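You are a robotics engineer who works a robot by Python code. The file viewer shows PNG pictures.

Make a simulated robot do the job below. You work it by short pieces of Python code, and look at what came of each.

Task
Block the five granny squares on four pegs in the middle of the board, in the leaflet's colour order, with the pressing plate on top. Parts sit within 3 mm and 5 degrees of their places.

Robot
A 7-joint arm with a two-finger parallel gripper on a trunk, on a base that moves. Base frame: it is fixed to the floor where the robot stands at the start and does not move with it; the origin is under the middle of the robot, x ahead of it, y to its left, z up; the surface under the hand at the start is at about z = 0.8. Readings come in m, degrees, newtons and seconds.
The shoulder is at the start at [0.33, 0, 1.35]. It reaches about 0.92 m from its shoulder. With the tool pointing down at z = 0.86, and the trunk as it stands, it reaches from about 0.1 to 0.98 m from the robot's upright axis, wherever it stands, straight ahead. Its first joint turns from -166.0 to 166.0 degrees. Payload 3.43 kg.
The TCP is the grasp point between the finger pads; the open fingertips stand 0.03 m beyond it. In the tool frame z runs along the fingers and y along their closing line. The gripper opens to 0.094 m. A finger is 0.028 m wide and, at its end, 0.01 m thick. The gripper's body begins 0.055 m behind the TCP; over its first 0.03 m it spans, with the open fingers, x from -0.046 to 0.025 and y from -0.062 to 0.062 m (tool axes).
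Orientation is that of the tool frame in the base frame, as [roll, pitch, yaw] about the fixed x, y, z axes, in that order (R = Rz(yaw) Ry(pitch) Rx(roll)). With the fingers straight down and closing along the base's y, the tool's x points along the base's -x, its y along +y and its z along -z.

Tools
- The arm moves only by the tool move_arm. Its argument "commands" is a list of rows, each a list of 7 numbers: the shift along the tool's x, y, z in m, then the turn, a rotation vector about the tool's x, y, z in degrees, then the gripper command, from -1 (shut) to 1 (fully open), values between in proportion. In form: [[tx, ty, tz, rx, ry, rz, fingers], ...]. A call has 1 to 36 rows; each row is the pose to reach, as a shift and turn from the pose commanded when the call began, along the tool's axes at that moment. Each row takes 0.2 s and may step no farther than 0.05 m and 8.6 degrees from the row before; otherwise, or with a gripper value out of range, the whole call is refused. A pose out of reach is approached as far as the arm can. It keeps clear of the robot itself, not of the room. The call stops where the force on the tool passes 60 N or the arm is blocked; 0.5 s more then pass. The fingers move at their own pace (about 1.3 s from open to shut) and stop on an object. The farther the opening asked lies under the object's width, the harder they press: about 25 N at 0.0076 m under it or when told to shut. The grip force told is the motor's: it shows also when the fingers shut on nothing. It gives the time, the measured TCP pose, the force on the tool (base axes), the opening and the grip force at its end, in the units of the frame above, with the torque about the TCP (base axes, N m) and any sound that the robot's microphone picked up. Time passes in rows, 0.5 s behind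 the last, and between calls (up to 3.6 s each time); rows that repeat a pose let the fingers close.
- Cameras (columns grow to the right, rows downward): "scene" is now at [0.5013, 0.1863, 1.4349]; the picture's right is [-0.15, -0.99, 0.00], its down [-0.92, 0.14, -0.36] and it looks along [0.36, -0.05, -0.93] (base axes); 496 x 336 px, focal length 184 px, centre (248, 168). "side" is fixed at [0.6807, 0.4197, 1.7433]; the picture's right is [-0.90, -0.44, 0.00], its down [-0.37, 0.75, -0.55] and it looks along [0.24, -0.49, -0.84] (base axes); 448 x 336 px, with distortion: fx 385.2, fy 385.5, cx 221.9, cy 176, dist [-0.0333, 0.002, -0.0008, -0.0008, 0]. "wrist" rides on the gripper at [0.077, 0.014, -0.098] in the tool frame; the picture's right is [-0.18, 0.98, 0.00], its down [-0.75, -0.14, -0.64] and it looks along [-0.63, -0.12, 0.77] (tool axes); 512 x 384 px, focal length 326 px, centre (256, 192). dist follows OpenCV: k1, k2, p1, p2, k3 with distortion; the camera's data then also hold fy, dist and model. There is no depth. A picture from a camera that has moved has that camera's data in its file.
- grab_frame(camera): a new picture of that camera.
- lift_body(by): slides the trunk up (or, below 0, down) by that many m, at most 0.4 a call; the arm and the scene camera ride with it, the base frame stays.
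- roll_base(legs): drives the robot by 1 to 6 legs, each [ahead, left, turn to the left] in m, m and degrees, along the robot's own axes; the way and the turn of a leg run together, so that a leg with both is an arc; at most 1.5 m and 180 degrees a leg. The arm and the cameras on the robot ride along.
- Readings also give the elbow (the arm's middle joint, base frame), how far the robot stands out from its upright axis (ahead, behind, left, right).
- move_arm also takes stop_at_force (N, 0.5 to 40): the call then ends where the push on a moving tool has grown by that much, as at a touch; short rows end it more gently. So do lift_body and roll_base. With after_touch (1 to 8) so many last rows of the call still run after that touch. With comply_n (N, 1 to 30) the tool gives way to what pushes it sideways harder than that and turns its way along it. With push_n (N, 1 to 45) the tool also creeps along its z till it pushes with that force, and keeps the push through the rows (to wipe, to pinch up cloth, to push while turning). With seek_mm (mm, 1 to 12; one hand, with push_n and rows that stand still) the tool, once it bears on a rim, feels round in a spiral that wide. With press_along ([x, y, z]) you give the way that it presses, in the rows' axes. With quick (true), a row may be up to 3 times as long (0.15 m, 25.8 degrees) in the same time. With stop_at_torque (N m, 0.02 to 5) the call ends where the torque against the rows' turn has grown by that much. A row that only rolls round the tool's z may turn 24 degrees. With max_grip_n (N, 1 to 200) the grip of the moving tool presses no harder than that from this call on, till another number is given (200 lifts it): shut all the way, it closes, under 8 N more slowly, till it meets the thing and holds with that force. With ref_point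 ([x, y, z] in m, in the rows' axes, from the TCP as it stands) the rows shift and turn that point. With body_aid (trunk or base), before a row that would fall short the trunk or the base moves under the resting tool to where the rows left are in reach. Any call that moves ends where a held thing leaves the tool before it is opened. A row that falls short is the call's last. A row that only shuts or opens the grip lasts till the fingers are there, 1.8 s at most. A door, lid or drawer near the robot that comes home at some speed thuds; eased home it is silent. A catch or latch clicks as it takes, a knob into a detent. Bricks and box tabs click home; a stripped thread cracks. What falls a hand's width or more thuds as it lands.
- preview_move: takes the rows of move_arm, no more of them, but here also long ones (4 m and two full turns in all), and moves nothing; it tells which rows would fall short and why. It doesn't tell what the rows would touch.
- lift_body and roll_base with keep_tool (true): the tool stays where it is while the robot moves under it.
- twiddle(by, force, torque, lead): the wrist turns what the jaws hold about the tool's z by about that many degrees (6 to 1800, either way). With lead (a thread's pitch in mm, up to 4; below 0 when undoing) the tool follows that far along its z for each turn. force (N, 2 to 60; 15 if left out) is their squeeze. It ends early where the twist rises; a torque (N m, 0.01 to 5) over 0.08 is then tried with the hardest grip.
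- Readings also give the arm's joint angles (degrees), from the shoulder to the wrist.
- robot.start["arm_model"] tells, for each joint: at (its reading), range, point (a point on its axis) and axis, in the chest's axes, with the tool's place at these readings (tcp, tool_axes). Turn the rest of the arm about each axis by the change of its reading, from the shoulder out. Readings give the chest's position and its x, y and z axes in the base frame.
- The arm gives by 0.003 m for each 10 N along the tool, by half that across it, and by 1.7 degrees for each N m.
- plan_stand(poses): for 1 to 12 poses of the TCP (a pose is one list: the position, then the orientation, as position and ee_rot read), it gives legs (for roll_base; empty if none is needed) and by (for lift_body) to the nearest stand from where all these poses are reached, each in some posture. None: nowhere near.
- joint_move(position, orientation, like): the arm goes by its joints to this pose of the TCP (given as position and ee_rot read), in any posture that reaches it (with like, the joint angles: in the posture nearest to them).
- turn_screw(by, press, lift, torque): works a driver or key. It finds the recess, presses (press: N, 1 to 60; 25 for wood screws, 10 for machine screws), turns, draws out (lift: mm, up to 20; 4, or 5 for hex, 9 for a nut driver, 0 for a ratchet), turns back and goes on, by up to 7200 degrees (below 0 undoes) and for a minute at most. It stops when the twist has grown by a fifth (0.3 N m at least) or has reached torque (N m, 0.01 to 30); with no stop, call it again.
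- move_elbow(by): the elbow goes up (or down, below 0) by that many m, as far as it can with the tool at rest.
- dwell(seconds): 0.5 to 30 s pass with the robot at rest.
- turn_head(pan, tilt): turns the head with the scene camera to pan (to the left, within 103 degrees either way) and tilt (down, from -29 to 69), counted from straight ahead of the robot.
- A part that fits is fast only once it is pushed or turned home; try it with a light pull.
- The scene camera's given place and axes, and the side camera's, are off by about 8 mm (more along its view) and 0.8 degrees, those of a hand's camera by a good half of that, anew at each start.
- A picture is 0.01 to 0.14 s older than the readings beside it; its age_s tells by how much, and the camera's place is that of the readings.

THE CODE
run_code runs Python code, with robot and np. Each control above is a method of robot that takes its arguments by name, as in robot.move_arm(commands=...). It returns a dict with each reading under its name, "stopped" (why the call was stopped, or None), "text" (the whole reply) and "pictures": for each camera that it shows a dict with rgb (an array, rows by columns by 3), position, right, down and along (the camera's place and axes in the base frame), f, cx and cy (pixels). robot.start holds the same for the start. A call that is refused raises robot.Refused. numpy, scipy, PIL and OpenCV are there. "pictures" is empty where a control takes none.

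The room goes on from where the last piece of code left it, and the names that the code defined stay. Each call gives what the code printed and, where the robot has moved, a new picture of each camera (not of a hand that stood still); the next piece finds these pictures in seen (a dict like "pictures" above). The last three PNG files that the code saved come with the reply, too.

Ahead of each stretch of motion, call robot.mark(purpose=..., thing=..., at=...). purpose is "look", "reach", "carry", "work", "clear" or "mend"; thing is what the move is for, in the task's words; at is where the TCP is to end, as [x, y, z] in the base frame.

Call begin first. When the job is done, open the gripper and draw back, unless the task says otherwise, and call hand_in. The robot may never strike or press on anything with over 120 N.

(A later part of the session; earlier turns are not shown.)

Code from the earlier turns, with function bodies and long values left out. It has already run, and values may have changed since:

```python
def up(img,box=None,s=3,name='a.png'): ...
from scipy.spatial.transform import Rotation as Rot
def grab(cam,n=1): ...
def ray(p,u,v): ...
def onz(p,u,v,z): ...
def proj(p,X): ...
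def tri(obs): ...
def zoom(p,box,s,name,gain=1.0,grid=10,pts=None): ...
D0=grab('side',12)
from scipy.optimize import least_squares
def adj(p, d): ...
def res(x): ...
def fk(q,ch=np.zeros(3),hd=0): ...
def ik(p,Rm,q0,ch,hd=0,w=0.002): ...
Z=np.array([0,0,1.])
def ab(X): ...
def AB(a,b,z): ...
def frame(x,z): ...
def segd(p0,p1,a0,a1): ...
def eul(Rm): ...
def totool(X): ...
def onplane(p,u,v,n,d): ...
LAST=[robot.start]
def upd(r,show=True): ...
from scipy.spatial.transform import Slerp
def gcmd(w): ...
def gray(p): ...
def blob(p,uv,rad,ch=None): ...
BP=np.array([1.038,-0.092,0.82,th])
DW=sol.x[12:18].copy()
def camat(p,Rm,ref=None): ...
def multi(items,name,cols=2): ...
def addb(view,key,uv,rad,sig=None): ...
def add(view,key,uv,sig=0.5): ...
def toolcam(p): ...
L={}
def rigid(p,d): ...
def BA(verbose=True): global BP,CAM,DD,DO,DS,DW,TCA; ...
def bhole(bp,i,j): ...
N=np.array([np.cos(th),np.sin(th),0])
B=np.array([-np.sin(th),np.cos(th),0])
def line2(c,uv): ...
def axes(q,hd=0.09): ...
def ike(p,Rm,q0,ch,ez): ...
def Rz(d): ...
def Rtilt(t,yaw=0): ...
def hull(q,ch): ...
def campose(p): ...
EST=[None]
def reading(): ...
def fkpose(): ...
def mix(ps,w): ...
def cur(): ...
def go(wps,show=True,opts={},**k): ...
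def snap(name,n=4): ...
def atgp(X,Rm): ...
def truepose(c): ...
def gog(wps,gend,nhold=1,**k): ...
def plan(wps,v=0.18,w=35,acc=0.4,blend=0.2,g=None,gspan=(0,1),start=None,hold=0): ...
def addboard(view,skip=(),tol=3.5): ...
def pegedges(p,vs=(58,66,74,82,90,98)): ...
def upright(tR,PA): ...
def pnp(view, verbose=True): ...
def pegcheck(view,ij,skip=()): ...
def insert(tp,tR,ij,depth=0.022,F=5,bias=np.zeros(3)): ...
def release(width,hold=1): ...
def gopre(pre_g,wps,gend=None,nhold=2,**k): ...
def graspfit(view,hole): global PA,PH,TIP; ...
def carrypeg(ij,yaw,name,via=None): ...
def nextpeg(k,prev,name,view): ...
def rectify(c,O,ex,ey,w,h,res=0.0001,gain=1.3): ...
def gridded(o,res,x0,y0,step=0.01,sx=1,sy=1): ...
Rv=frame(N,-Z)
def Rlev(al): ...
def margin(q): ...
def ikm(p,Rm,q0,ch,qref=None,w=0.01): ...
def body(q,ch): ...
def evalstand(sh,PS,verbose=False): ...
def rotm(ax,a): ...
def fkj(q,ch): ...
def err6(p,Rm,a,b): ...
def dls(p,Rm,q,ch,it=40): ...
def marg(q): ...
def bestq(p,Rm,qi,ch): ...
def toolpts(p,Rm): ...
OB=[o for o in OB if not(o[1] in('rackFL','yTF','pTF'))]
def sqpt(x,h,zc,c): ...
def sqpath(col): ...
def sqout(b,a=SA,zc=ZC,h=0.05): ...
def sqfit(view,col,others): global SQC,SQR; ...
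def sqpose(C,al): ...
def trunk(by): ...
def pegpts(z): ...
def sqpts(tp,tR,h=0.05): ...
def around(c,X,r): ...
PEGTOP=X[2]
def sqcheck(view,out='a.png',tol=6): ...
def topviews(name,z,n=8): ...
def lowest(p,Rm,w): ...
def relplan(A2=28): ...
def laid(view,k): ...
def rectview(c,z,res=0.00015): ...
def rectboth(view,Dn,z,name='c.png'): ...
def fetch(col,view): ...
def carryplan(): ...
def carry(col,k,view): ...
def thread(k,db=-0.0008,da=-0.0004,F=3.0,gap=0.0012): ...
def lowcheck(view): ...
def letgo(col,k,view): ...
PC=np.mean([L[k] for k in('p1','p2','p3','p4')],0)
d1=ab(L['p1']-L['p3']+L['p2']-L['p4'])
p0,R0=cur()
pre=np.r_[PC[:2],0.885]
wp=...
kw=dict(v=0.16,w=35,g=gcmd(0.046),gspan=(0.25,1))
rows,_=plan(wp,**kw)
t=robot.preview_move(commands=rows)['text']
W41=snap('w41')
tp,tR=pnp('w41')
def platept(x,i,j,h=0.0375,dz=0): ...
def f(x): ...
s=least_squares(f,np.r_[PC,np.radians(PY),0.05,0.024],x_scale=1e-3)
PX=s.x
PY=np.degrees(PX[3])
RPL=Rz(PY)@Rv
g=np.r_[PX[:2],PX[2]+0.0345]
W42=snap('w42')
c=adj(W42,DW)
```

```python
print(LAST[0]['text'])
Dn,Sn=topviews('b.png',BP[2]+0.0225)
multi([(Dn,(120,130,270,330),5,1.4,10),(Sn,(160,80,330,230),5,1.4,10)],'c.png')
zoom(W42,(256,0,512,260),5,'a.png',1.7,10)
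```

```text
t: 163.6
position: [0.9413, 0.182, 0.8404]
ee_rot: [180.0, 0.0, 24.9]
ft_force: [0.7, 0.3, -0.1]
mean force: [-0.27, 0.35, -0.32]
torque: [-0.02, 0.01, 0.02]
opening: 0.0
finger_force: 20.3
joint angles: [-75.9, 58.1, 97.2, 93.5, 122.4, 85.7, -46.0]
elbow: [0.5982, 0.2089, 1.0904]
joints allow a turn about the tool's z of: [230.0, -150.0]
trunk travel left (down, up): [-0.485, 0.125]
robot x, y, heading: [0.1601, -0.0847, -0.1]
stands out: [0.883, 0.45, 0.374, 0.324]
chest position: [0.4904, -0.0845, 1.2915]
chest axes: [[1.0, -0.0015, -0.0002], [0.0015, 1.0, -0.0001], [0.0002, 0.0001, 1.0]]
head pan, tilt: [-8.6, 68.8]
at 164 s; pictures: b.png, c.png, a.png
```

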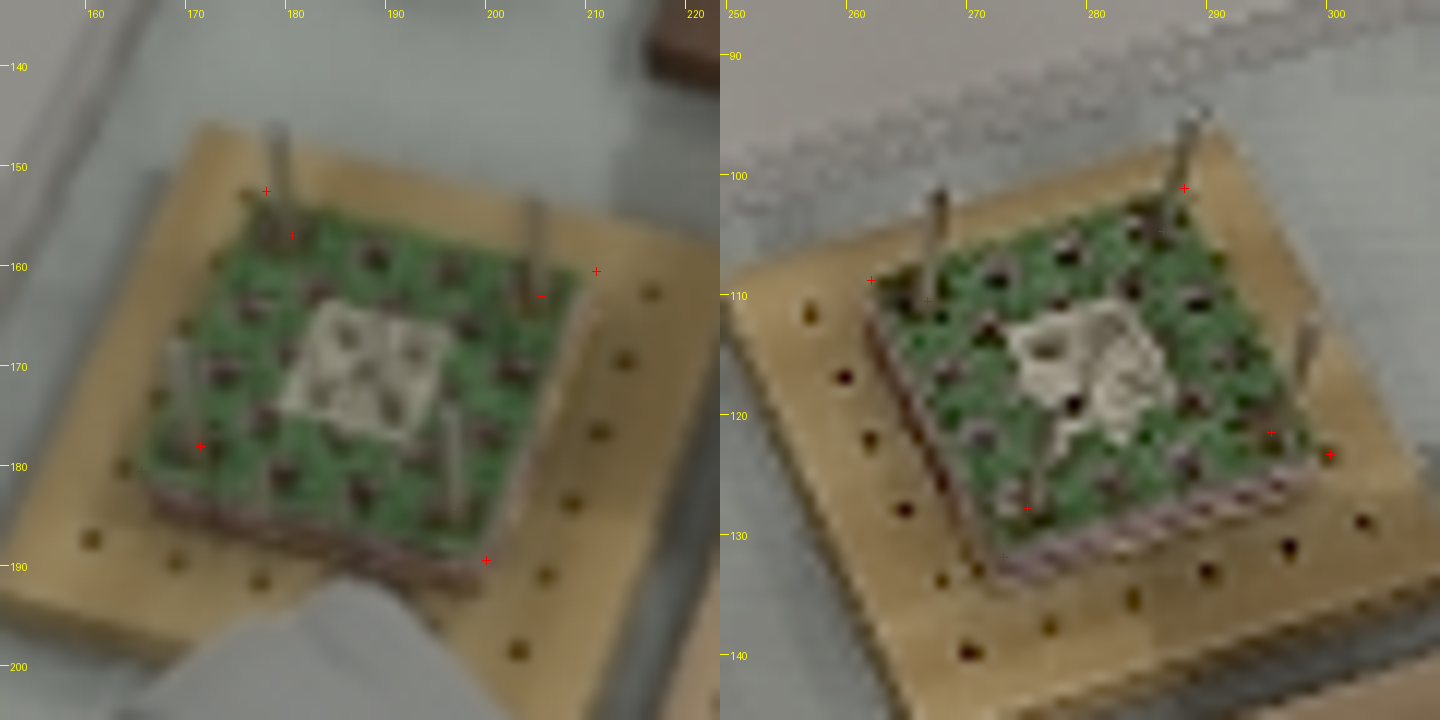

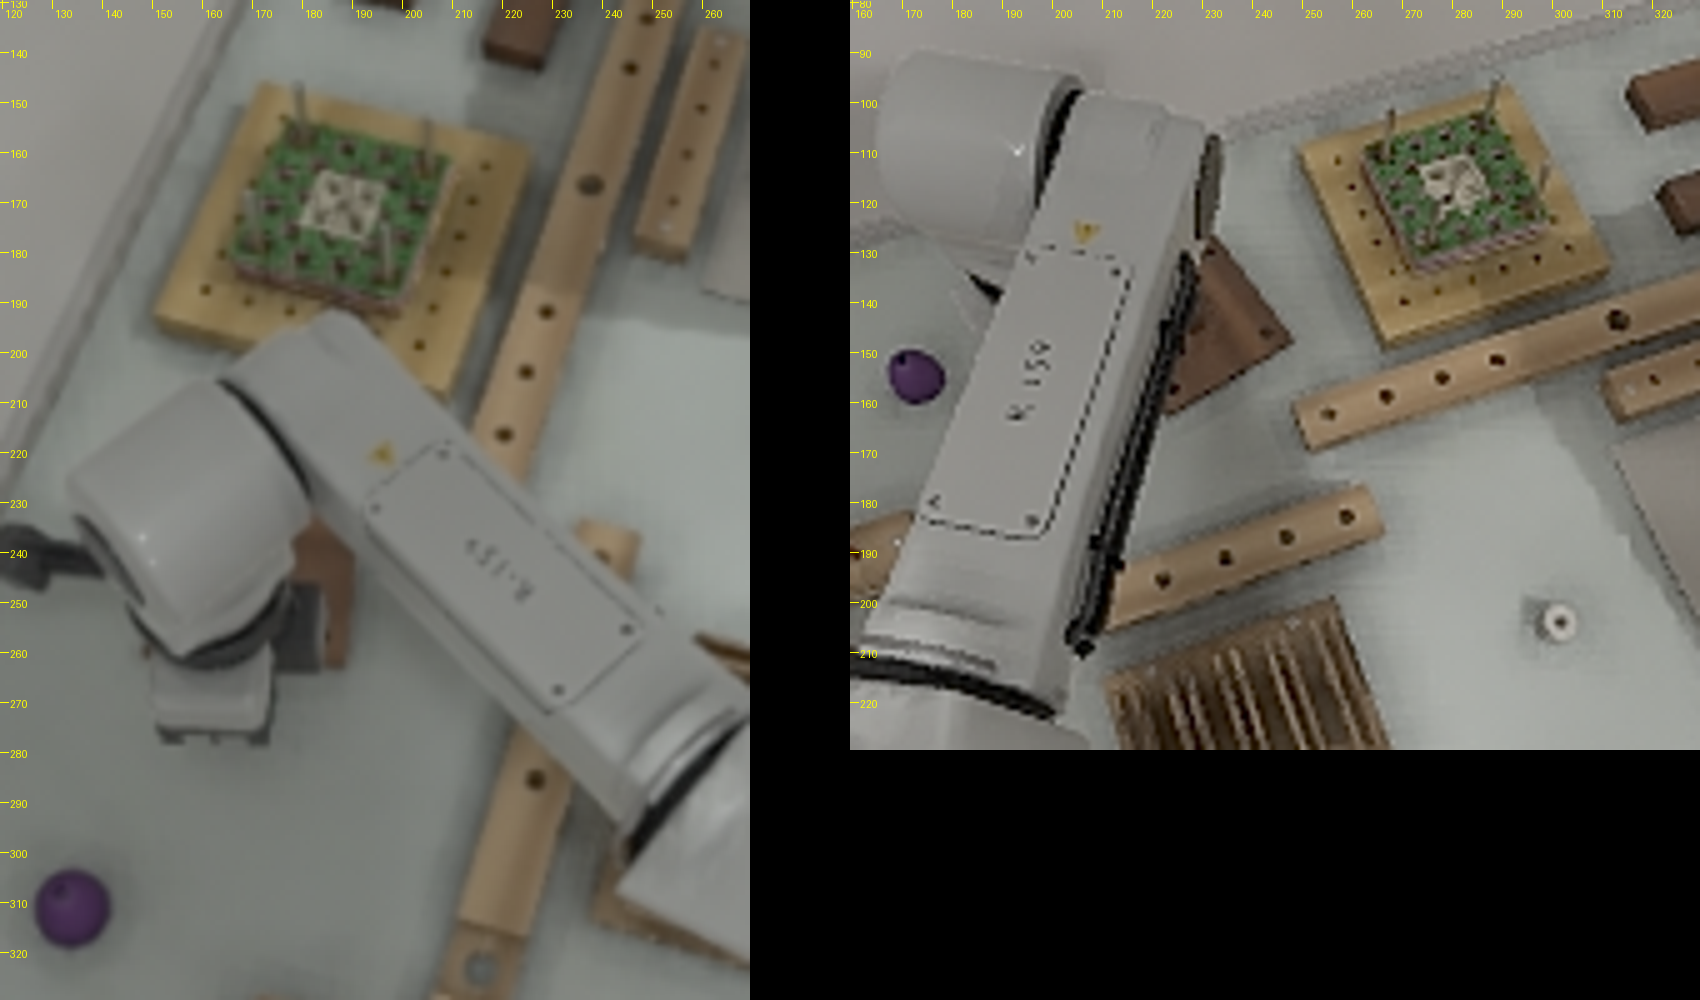

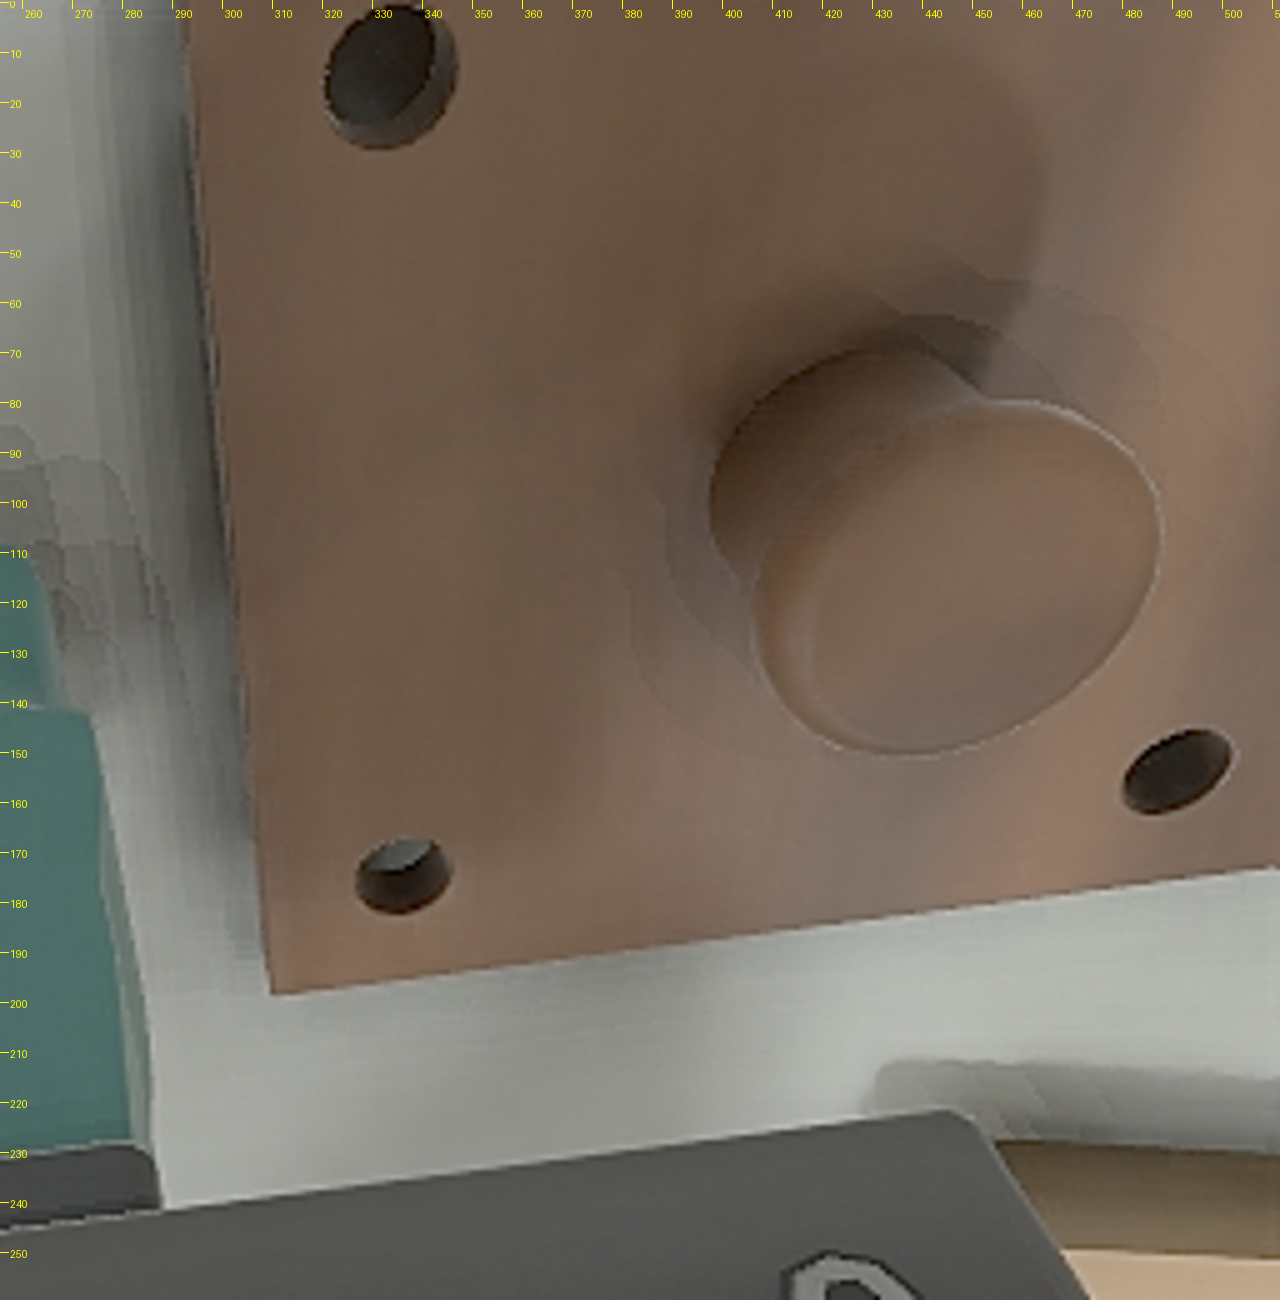

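```python
W42b=snap('w42');CAM['w42']=adj(W42b,DW);c=CAM['w42']
def f(x):
    x=np.r_[x,0]
    r=[proj(c,platept(x,1,1))[0]-(333.7,15),proj(c,platept(x,-1,1))[0]-(336.2,174.7),proj(c,platept(x,-1,-1))[0]-(491,153.7),proj(c,platept(x,-1,1,0.0518))[0]-(309.7,198.5)]
    return np.ravel(r)
s=least_squares(f,np.r_[PC-0.08*B,np.radians(PY)],x_scale=1e-3);PX=s.x;print(ab(PX[:3]),np.degrees(PX[3]),np.round(s.fun,2),'still:',np.abs(W42b['rgbf']-W42['rgbf']).mean())
print('scene check',proj(Sn,np.array([platept(PX,i,j) for i,j in((1,-1),(-1,-1),(-1,1))])))
EST[0]=truepose(c);p0,R0=cur();PY=np.degrees(PX[3]);RPL=Rz(PY)@Rv;g=np.r_[PX[:2],0.8075+0.0345]
d=g-p0;d[2]=0
wp=[(p0+0.024*Z+0.1*d,R0,0.08),(p0+0.036*Z+0.4*d,RPL,0.1),(g+0.034*Z,RPL,0.08),(g+0.022*Z,RPL,0.06),(g,RPL,0.05)]
kw=dict(g=gcmd(0.046),gspan=(0,1));rows,world=plan(wp,**kw);t=robot.preview_move(commands=rows)['text'];assert 'every row' in t,t
print(np.array([ab(p) for p,_ in world]))
robot.mark(purpose='mend',thing='pressing plate (it shifted; grip its knob anew)',at=list(map(float,g)))
gog(wp,-1.0,2,**kw)
W43=snap('w43');c=adj(W43,DW)
zoom(W43,(40,0,440,250),3.5,'a.png',1.5,10,proj(c,np.array([platept(PX,i,j,h) for i in(-1,1) for j in(-1,1) for h in(0.0375,0.0518)])))
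```

```text
w42 cam-est [ 2.1 -0.6  0.1] read-est [-0.6 -0.2 -1.3] fk-est [0.1 1.3 0.9] rot [0.04 0.04 0.17]
[ 0.9858 -0.0596  0.8086] 13.758289952909202 [-0.06 -0.19 -0.04 -0.05 -0.22  0.07  0.37  0.25] still: 2.740955776638455
scene check [[231.0145 130.0563]
 [242.4176 145.5713]
 [223.7562 156.477 ]]
[[ 0.9617  0.0144  0.845 ]
 [ 0.9627  0.0111  0.8546]
 [ 0.9655  0.0027  0.8664]
 [ 0.9698 -0.0107  0.8743]
 [ 0.9746 -0.0253  0.8771]
 [ 0.9792 -0.0394  0.8768]
 [ 0.9833 -0.052   0.8752]
 [ 0.9855 -0.0587  0.8693]
 [ 0.9858 -0.0596  0.8598]
 [ 0.9858 -0.0596  0.8505]
 [ 0.9858 -0.0596  0.8441]
 [ 0.9858 -0.0596  0.842 ]]
t 167.4 abz [ 0.9822 -0.0611  0.842 ] rot [180.0, -0.1, 23.8] F [0.8, -0.6, 0.5] T [0.0, 0.0, 0.03] open 0.0267 grip 25.1 q [-67.1, 56.8, 95.7, 93.1, 123.6, 86.9, -52.4] elbow [0.668 0.071 1.082] stopped None
w43 cam-est [-1.  -0.8 -1.1] read-est [-2.9 -1.2  0. ] fk-est [-2.3  1.6  0.2] rot [-0.   -0.01  0.01]
at 167 s; pictures: scene, wrist, side, a.png
```

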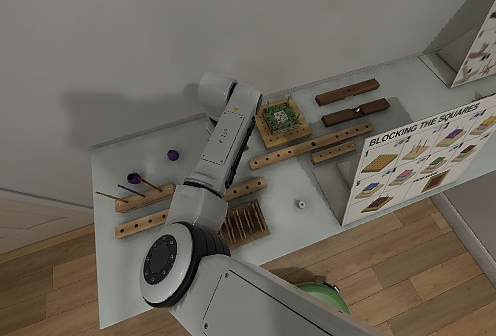

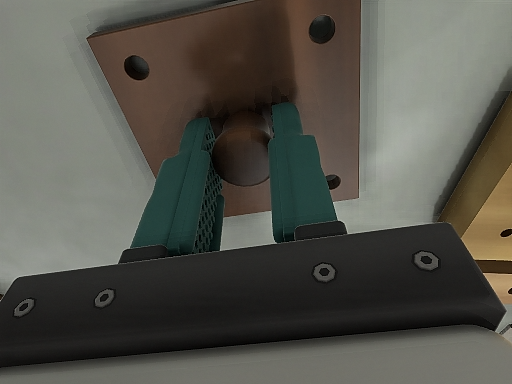

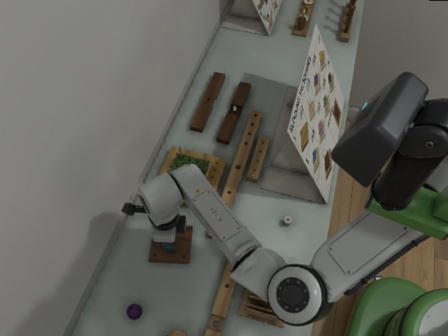

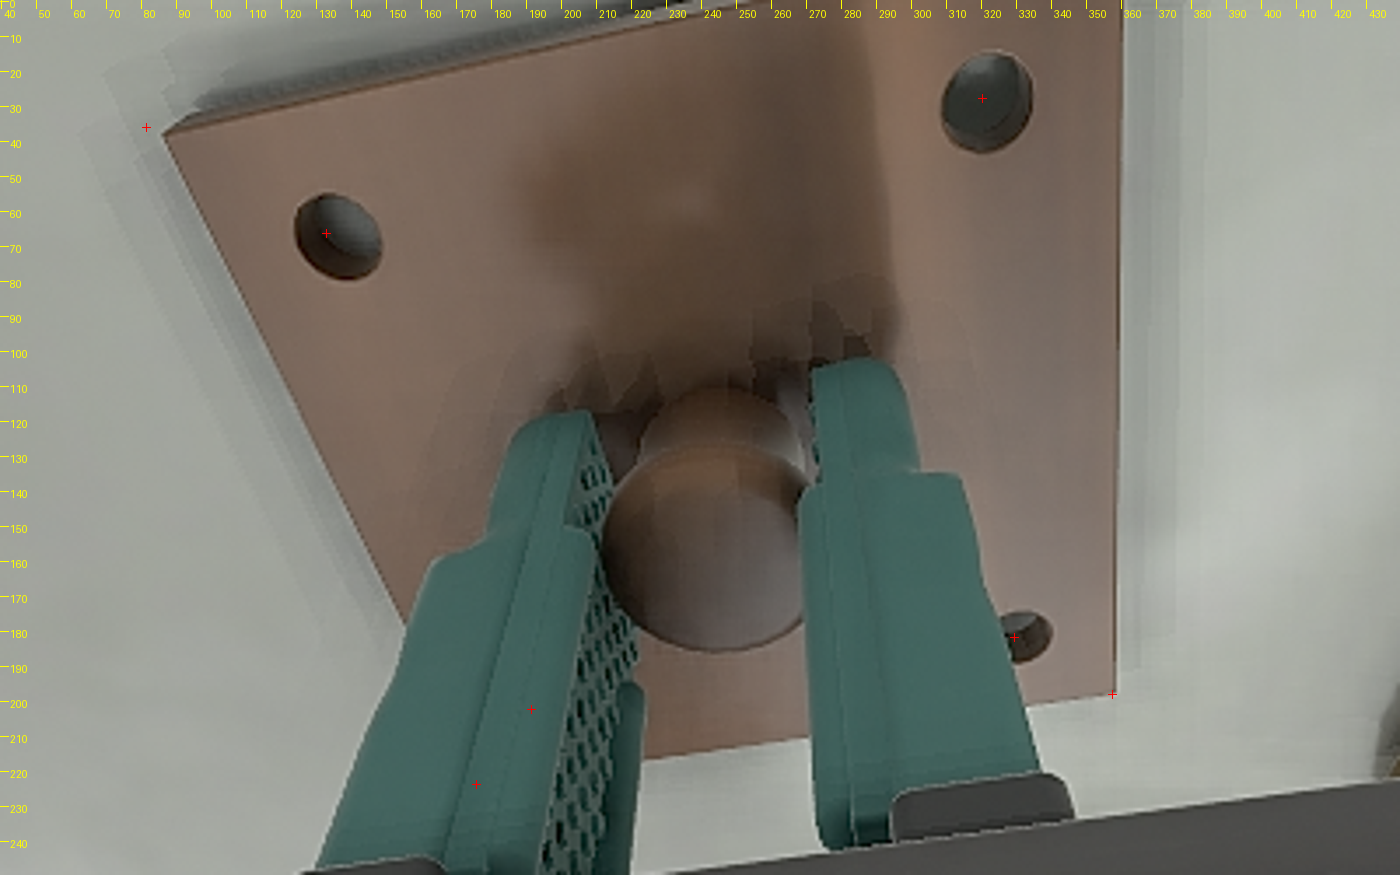

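```python
def platefit(pts,x0=None):
    # plate top face in the tool frame; plate axes: i along tool x, j along tool -y
    def P(x,i,j,h): return x[:3]+Rot.from_rotvec(x[3:6]).as_matrix()@np.array([i*h,-j*h,0])
    def f(x): return np.r_[np.ravel([(proj(TCA,P(x,i,j,0.0375 if k=='h' else x[6]))[0]-uv)/0.3 for k,i,j,uv in pts]),x[3:5]/0.02,(x[6]-0.0518)/0.0003]
    s=least_squares(f,np.r_[0,0,0.034,0,0,0,0.0518],x_scale=1e-3);print('plate in tool',s.x[:3],np.degrees(s.x[3:6]),s.x[6],'res',np.round(s.fun*0.3,2))
    return s.x[:3],Rot.from_rotvec(s.x[3:6]).as_matrix()
PLC,PLR=platefit([('h',1,1,(136.3,67)),('h',1,-1,(321.5,28.7)),('h',-1,-1,(331.5,181.3)),('c',1,1,(86,37.7)),('c',-1,-1,(358.7,197.5))])
EST[0]=mix([reading(),(W43['tp'],W43['tR']),fkpose()],[1,1,1])
RB=Rz(np.degrees(BP[3])-10)@Rv
def plpose(C): Rm=RB@PLR.T;return C-Rm@PLC,Rm
p0,R0=cur();pe,Re=plpose(np.r_[BP[:2],PEGTOP+0.006+0.007])
def Rs(f): return Slerp([0,1],Rot.from_matrix([R0,Re]))(f).as_matrix()
hi=pe[2]+0.014
wp=[(p0+0.03*Z,R0,0.08),(np.r_[(p0+0.25*(pe-p0))[:2],hi-0.004],Rs(0.4),0.14),(np.r_[(p0+0.9*(pe-p0))[:2],hi],Re,0.13),(pe+0.007*Z,Re,0.06),(pe,Re,0.03)]
rows,world=plan(wp);t=robot.preview_move(commands=rows)['text'];assert 'every row' in t,t
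print(np.array([ab(p+Rm@PLC-BP[:3]) for p,Rm in world]))
robot.mark(purpose='carry',thing='pressing plate onto the four pegs',at=list(map(float,plpose(np.r_[BP[:2],BP[2]+0.031])[0])))
go(wp)
W44=snap('w44');c=adj(W44,DW);tp,tR=W44['tp'],W44['tR']
def plpts(tp,tR,h): return np.array([tp+tR@(PLC+PLR@np.array([i*h,-j*h,0])) for i in(-1,1) for j in(-1,1)])
zoom(W44,(0,0,512,260),2.8,'a.png',1.5,20,proj(c,np.r_[plpts(tp,tR,0.0375),pegpts(PEGTOP),np.array([bhole(BP,i,j) for i in range(6) for j in range(6) if i in(0,5) or j in(0,5)])]))
multi([(W44,(110,40,170,100),10,1.8,10,proj(c,pegpts(PEGTOP))),(W44,(290,0,350,60),10,1.8,10,proj(c,pegpts(PEGTOP)))],'b.png')
```

```text
plate in tool [0.0011 0.0001 0.0334] [-0.6738  0.1156 -0.2948] 0.05173605689867178 res [-0.03  0.11  0.1  -0.12 -0.31  0.01  0.06 -0.    0.14  0.01 -0.18  0.03 -0.06]
[[-0.018   0.2022 -0.012 ]
 [-0.018   0.2022 -0.0009]
 [-0.0177  0.1985  0.0164]
 [-0.0168  0.1881  0.0374]
 [-0.0155  0.174   0.0603]
 [-0.0142  0.1595  0.0822]
 [-0.0125  0.1405  0.095 ]
 [-0.0104  0.1167  0.0979]
 [-0.0082  0.0919  0.0986]
 [-0.006   0.067   0.0994]
 [-0.0038  0.0422  0.1001]
 [-0.0019  0.0218  0.0995]
 [-0.0007  0.0083  0.0966]
 [-0.0001  0.0016  0.0921]
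 [-0.      0.      0.0882]
 [ 0.      0.      0.0868]]
t 170.9 abz [ 1.0012 -0.2618  0.9437] rot [-179.4, 0.2, 9.6] F [0.3, -0.1, -0.4] T [-0.03, 0.02, -0.01] open 0.0267 grip 25.4 q [-43.7, 64.4, 87.8, 98.9, 115.1, 96.5, -63.2] elbow [ 0.767 -0.015  1.133] stopped None
w44 cam-est [ 0.  -0.4  0. ] read-est [ 0.1  0.4 -0.4] fk-est [1.2 1.6 1.4] rot [0.05 0.17 0.14]
at 171 s; pictures: scene, wrist, side, a.png, b.png
```

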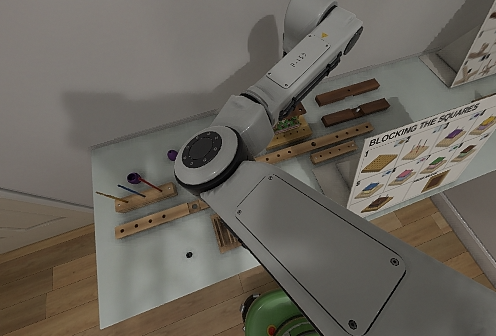

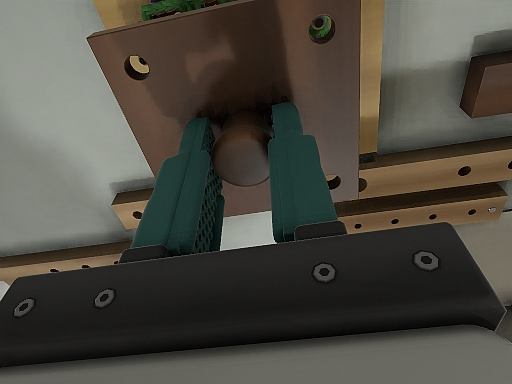

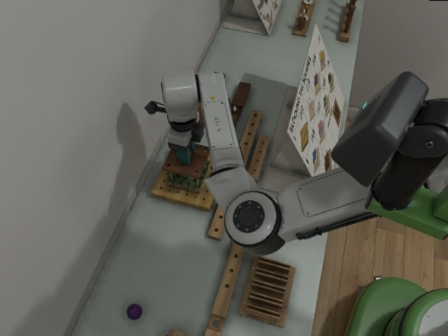

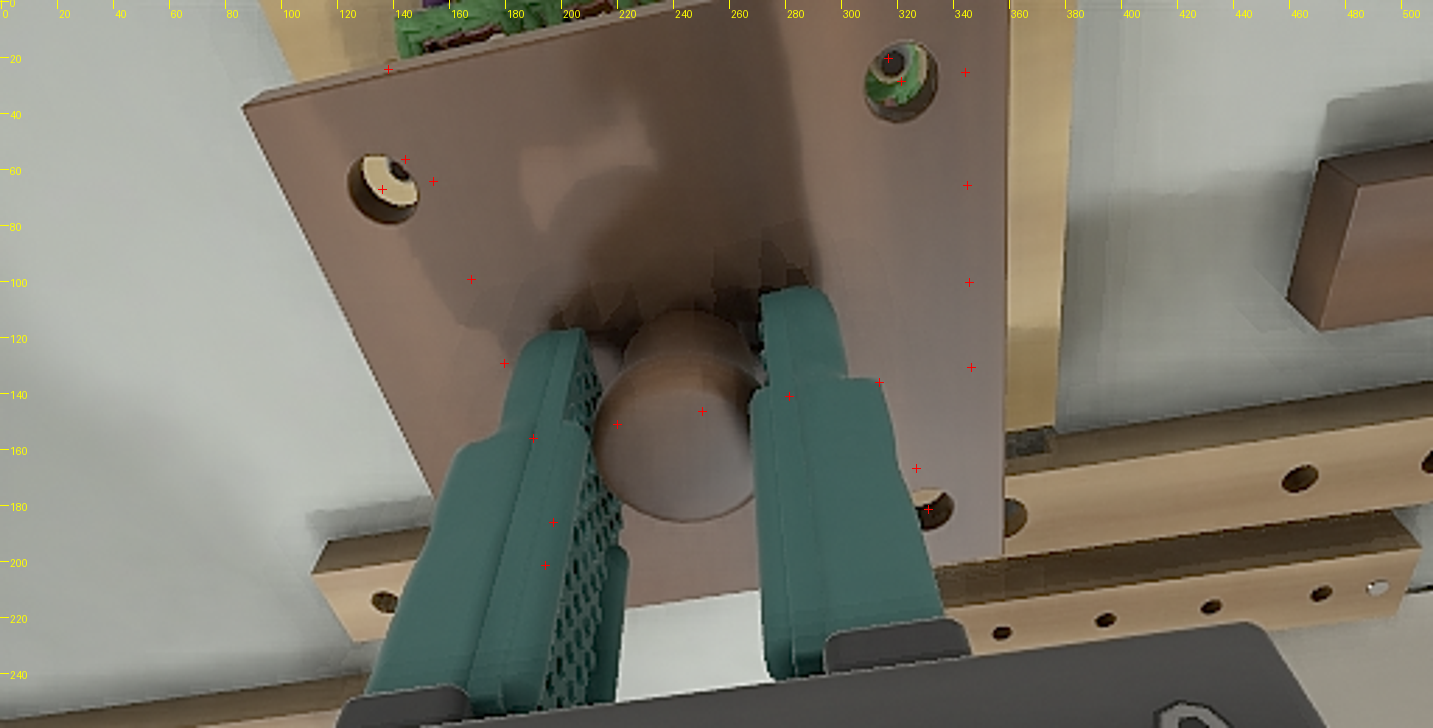

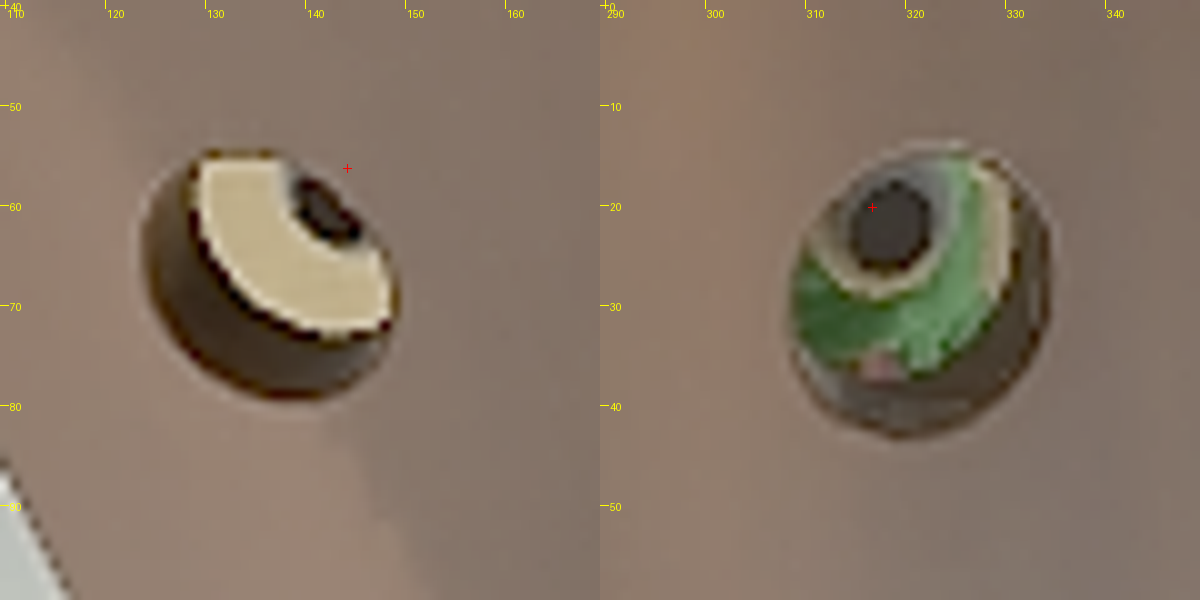

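```python
addb('w44','b5',(463.7,170),5.5);addb('w44','hole1',(357.3,225.4),3);addb('w44','hole2',(394.3,220.8),3.2);addb('w44','hole3',(432.3,216.2),3.3);addb('w44','hole4',(471.7,211.6),3.4)
add('w44','b3',(137,214.5),1.0)
print({k:np.round(proj(adj(W44,DW),L[k])[0],1) for k in('b3','b4','b5','hole1','hole2','hole3','hole4')})
tp,tR=pnp('w44');EST[0]=(tp,tR);c=CAM['w44']
for nm,uv,ij in(('far left',(142.7,59.8),(4,4)),('far right',(318.5,22.3),(4,1))):
    X=onz(c,*uv,PEGTOP);print(nm,'top - its board hole',1000*ab(X-bhole(BP,*ij)))
H_=plpts(tp,tR,0.0375);print('plate holes - board holes');
for X,ij in zip(H_,[(1,1),(1,4),(4,1),(4,4)]): print(ij,1000*ab(X-bhole(BP,*ij)))
# the near pegs, from the last level views
for v,lst in(('w40',[((1,4),(336.5,170)),((1,1),(381.3,106.7)),((4,4),(328,25))]),('w39',[((1,4),(323.5,204.5)),((1,1),(329,128.3)),((4,4),(311,51.3))])):
    for ij,uv in lst: print(v,ij,np.round(np.array(uv)-proj(CAM[v],np.r_[bhole(BP,*ij)[:2],PEGTOP])[0],1))
ring=np.array([PLC+PLR@np.array([0.0375+0.0045*np.cos(t),0.0375+0.0045*np.sin(t),0]) for t in np.linspace(0,6.28,30)]);pr=proj(TCA,ring);print('9 mm hole would span',pr.min(0),pr.max(0))
```

```text
{'b3': array([215.5, 203.4]), 'b4': array([257.3, 197.8]), 'b5': array([463.2, 170.1]), 'hole1': array([356.8, 225.1]), 'hole2': array([393.7, 220.5]), 'hole3': array([431.7, 215.9]), 'hole4': array([471.1, 210.9])}
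pnp w44 6 d [-0.0006 -0.0004  0.0002  0.0005 -0.0001  0.0002] rms px 23.043715984548378
far left top - its board hole [-0.7475  1.6219 73.8139]
far right top - its board hole [-0.3936 -0.0973 73.8139]
plate holes - board holes
(1, 1) [ 0.4217  0.2282 86.355 ]
(1, 4) [ 0.2782  0.2281 86.4319]
(4, 1) [ 0.4213  0.3719 86.1501]
(4, 4) [ 0.2779  0.3718 86.227 ]
w40 (1, 4) [0.5 0.4]
w40 (1, 1) [ 0.6 -0.1]
w40 (4, 4) [-1.1  0.8]
w39 (1, 4) [-0.1  0.7]
w39 (1, 1) [-0.2  1. ]
w39 (4, 4) [-0.4  2.1]
9 mm hole would span [309.6119  15.3248] [333.6249  41.1876]
at 171 s; pictures: none, as the robot has not moved
```

```python
OB=[o for o in OB if not(o[0]=='w44' and o[1]=='b3')];add('w44','b2',(137,214.5),1.0)
tp,tR=pnp('w44');EST[0]=(tp,tR);C0=tp+tR@PLC;print(1000*ab(C0-BP[:3]))
p0,R0=cur();rows=[];zend=BP[2]+0.026
for z in np.r_[C0[2]-0.002,C0[2]-0.005,C0[2]-0.008,np.arange(C0[2]-0.011,BP[2]+0.036,-0.005),np.arange(BP[2]+0.035,zend-1e-4,-0.002)]:
    f_=np.clip((z-(BP[2]+0.04))/0.03,0,1)
    p,Rm=plpose(np.r_[(BP[:3]+AB(-0.0003,0.0005,0)*(0.4+0.6*f_))[:2],z]);rows.append([float(x) for x in np.r_[R0.T@(p-p0),np.degrees(Rot.from_matrix(R0.T@Rm).as_rotvec()),-1]])
r=upd(robot.move_arm(commands=rows,stop_at_force=4));print(len(rows));EST[0]=mix([reading(),fkpose()],[1,1])
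W45=snap('w45');c=adj(W45,DW);tp,tR=W45['tp'],W45['tR'];print('plate top centre - board mm',1000*ab(tp+tR@PLC-BP[:3]))
zoom(W45,(0,0,512,260),2.8,'a.png',1.5,20,proj(c,np.r_[plpts(tp,tR,0.0375),pegpts(PEGTOP),np.array([bhole(BP,i,j) for i in range(6) for j in range(6) if i in(0,5) or j in(0,5)])]))
```

```text
pnp w44 6 d [-0.0006 -0.0004  0.0002  0.0005 -0.      0.0002] rms px 11.236592403197328
[ 0.321   0.2974 86.2528]
t 174.6 abz [ 1.0002 -0.261   0.8903] rot [-179.6, 0.2, 9.2] F [-0.2, 0.1, -0.2] T [0.03, -0.02, 0.01] open 0.0267 grip 25.1 q [-43.8, 60.9, 91.9, 94.8, 119.2, 91.1, -60.7] elbow [ 0.758 -0.019  1.114] stopped stopped in row 16: the force on the tool changed by as much as was asked; the commanded pose now lies on the row's line, as far along as the tool got
16
w45 cam-est [ 1.  -1.4  0.4] read-est [-0.4 -0.8 -0.4] fk-est [0.4 0.8 0.4] rot [-0.02  0.04 -0.12]
plate top centre - board mm [ 0.3207  0.4645 33.7117]
at 175 s; pictures: scene, wrist, side, a.png
```

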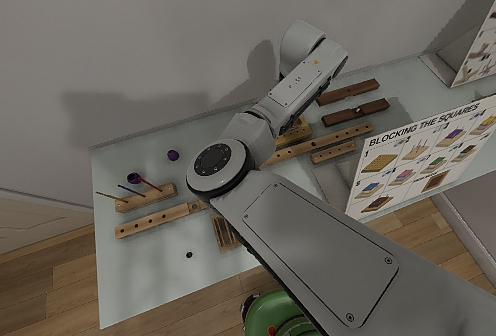

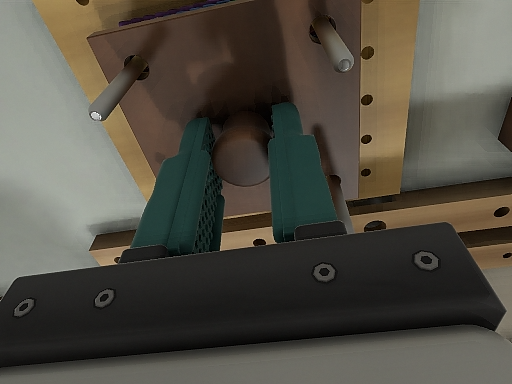

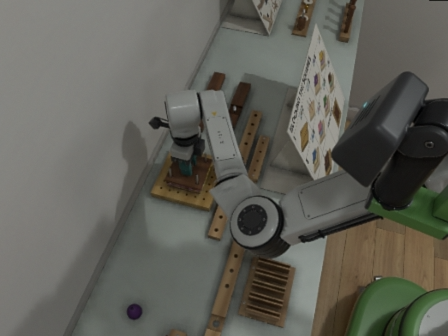

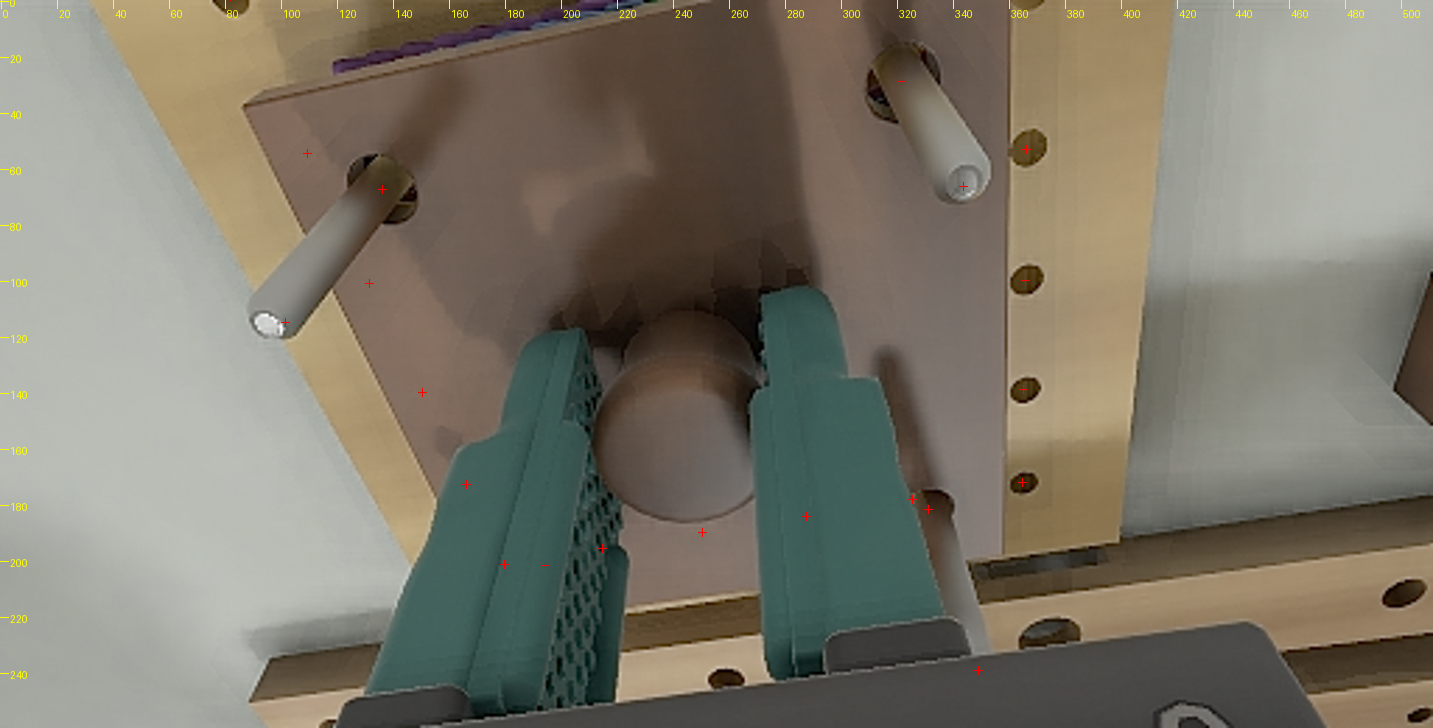

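```python
addboard('w45',skip=[(i,j) for i in range(1,5) for j in range(1,5)],tol=5);tp,tR=pnp('w45');EST[0]=(tp,tR)
print('plate top centre - board mm',1000*ab(tp+tR@PLC-BP[:3]),'turn',np.degrees(Rot.from_matrix(tR@PLR@RB.T).as_rotvec()))
p0,R0=cur();e=p0+0.085*Z+0.03*B
robot.mark(purpose='clear',thing='pressing plate',at=list(map(float,e)))
gopre(gcmd(0.042),[(p0+0.055*Z,R0,0.08),(e,R0,0.1)])
W46=snap('w46');addboard('w46',skip=[(i,j) for i in range(1,5) for j in range(1,5)],tol=5);EST[0]=pnp('w46')
zoom(W46,(100,0,512,250),3.4,'a.png',1.5,20,proj(CAM['w46'],np.r_[pegpts(BP[2]+0.033),pegpts(PEGTOP)]))
rectview(CAM['w46'],BP[2]+0.033).save('b.png')
```

```text
w45 3 holes, median shift [0.6854 0.1126] area 0.9249290282346115
pnp w45 3 d [-0.0002 -0.0001  0.0006  0.0002 -0.0001 -0.0002] rms px 0.052931717359620954
plate top centre - board mm [ 0.0704  0.6972 33.1671] turn [-0.2865  0.043  -0.4533]
t 177.2 abz [ 1.0005 -0.2315  0.975 ] rot [-179.6, 0.2, 9.2] F [0.5, 0.2, -0.7] T [-0.02, -0.01, 0.02] open 0.0423 grip 0.1 q [-47.9, 67.0, 86.4, 102.5, 111.9, 98.5, -61.6] elbow [0.759 0.011 1.149] stopped None
w46 cam-est [ 0.1 -0.4  0.5] read-est [-0.6  0.  -0.4] fk-est [0.2 1.9 1.3] rot [-0.1  -0.    0.11]
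w46 6 holes, median shift [0.6656 0.3656] area 0.923591856013781
pnp w46 6 d [-0.0004 -0.0002  0.0001  0.0003 -0.0007  0.0006] rms px 0.04189778770836048
at 177 s; pictures: scene, wrist, side, a.png, b.png
```

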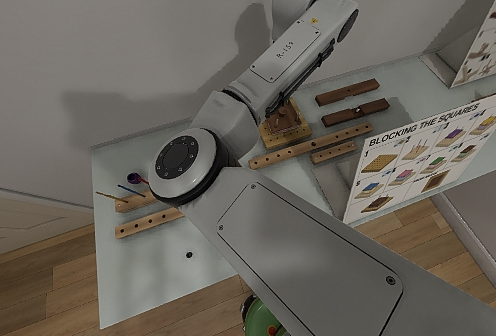

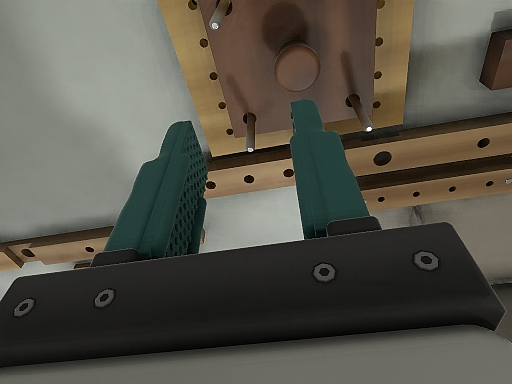

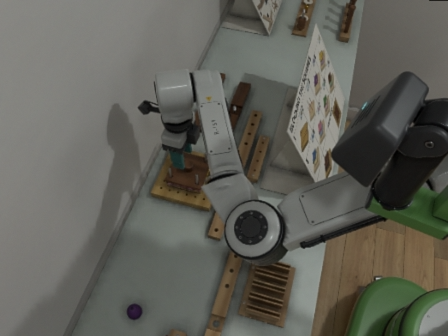

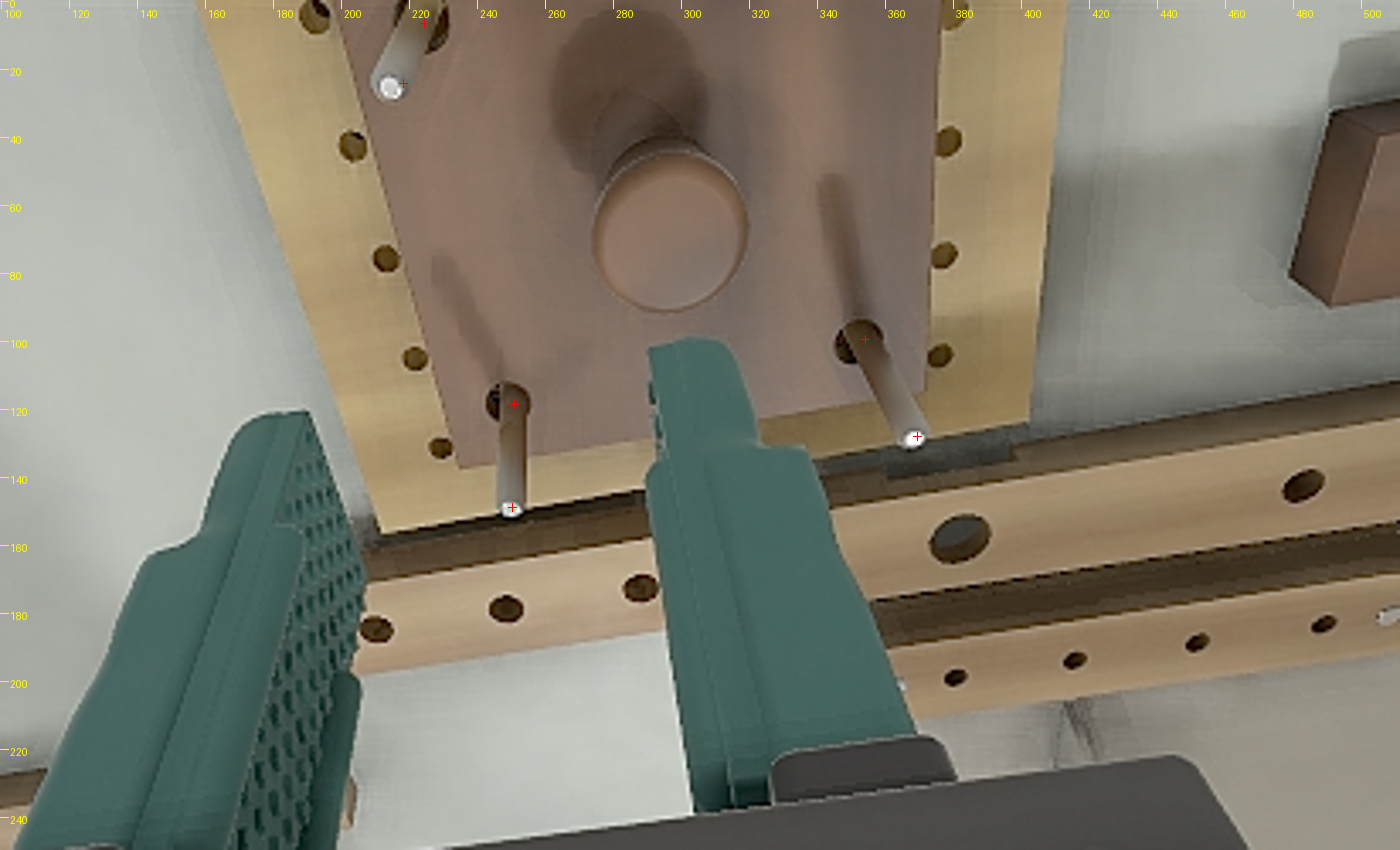

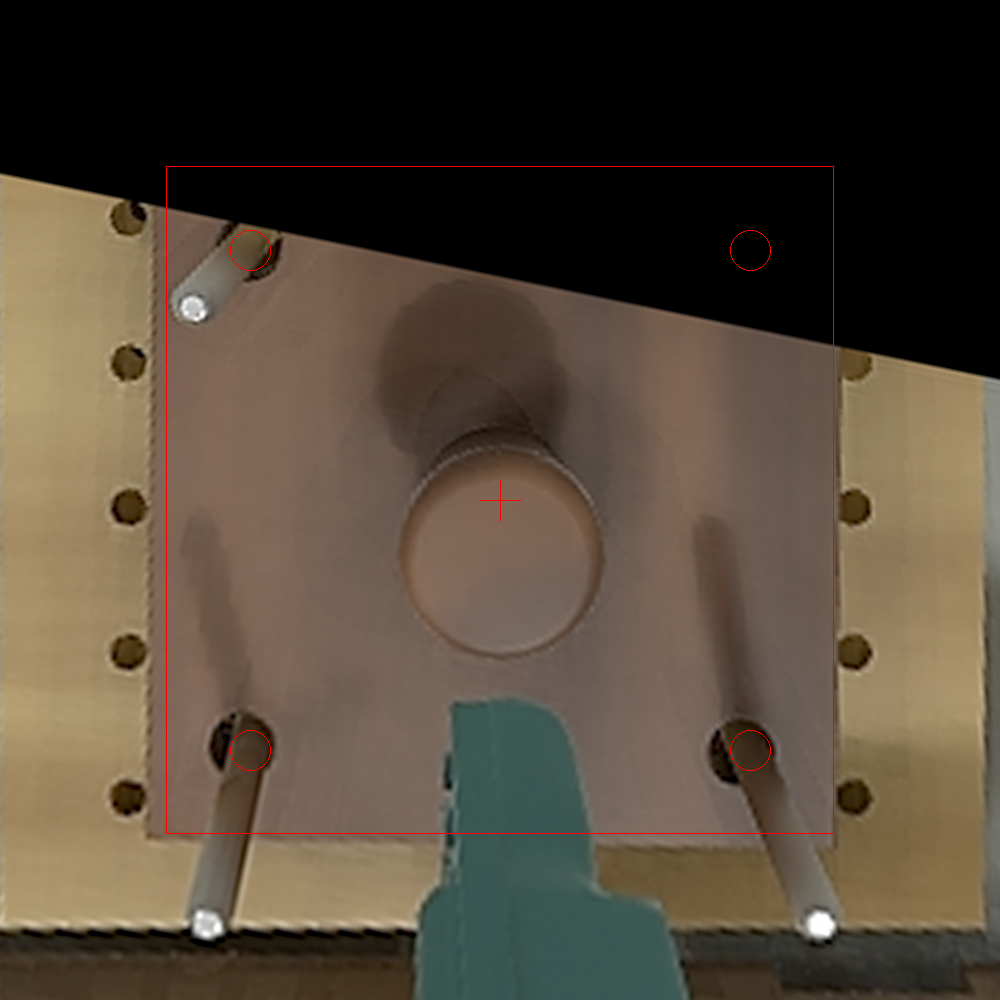

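```python
p0,R0=cur();e=AB(0.91,0.02,1.01)
robot.mark(purpose='clear',thing='finished stack',at=list(map(float,e)))
go([(e,R0)],v=0.18,g=1.0)
Dn,Sn=topviews('a.png',BP[2]+0.033)
Df=grab('side',8);d=np.abs(Df['rgbf']-D0['rgbf']).mean(2)
multi([(D0,(110,0,400,336),2.6,1.3,0),(Df,(110,0,400,336),2.6,1.3,0)],'b.png')
rectview(Dn,BP[2]+0.033,0.0002).save('c.png')
```

```text
t 180.2 abz [0.9075 0.0162 1.0118] rot [-179.6, 0.0, 9.0] F [-0.1, -0.1, 0.5] T [0.03, 0.03, 0.01] open 0.0942 grip 0.1 q [-84.5, 72.5, 90.1, 118.0, 105.9, 98.2, -41.5] elbow [0.597 0.162 1.181] stopped None
  !! off by [-0.0018 -0.0042  0.0018] t: 180.2
position: [0.8909, 0.1735, 1.0118]
ee_rot: [-179.6, 0.0, 9.0]
ft_force: [-0.1, -0.1, 0.5]
torque: [0.03, 0.03, 0.01]
opening: 0.0942
finger_force: 0.1
joint angles: [-84.5, 72.5, 90.1, 118.0, 105.9, 98.2, -41.5]
elbow: [0.5598, 0.2627, 1.1808]
joints allow a turn about the tool's z of: [130.0, -130.0]
trunk travel left (down, up): [-0.487, 0.123]
robot x, y, heading: [0.1601, -0.0847, -0.
at 180 s; pictures: scene, wrist, side, a.png, b.png, c.png
```

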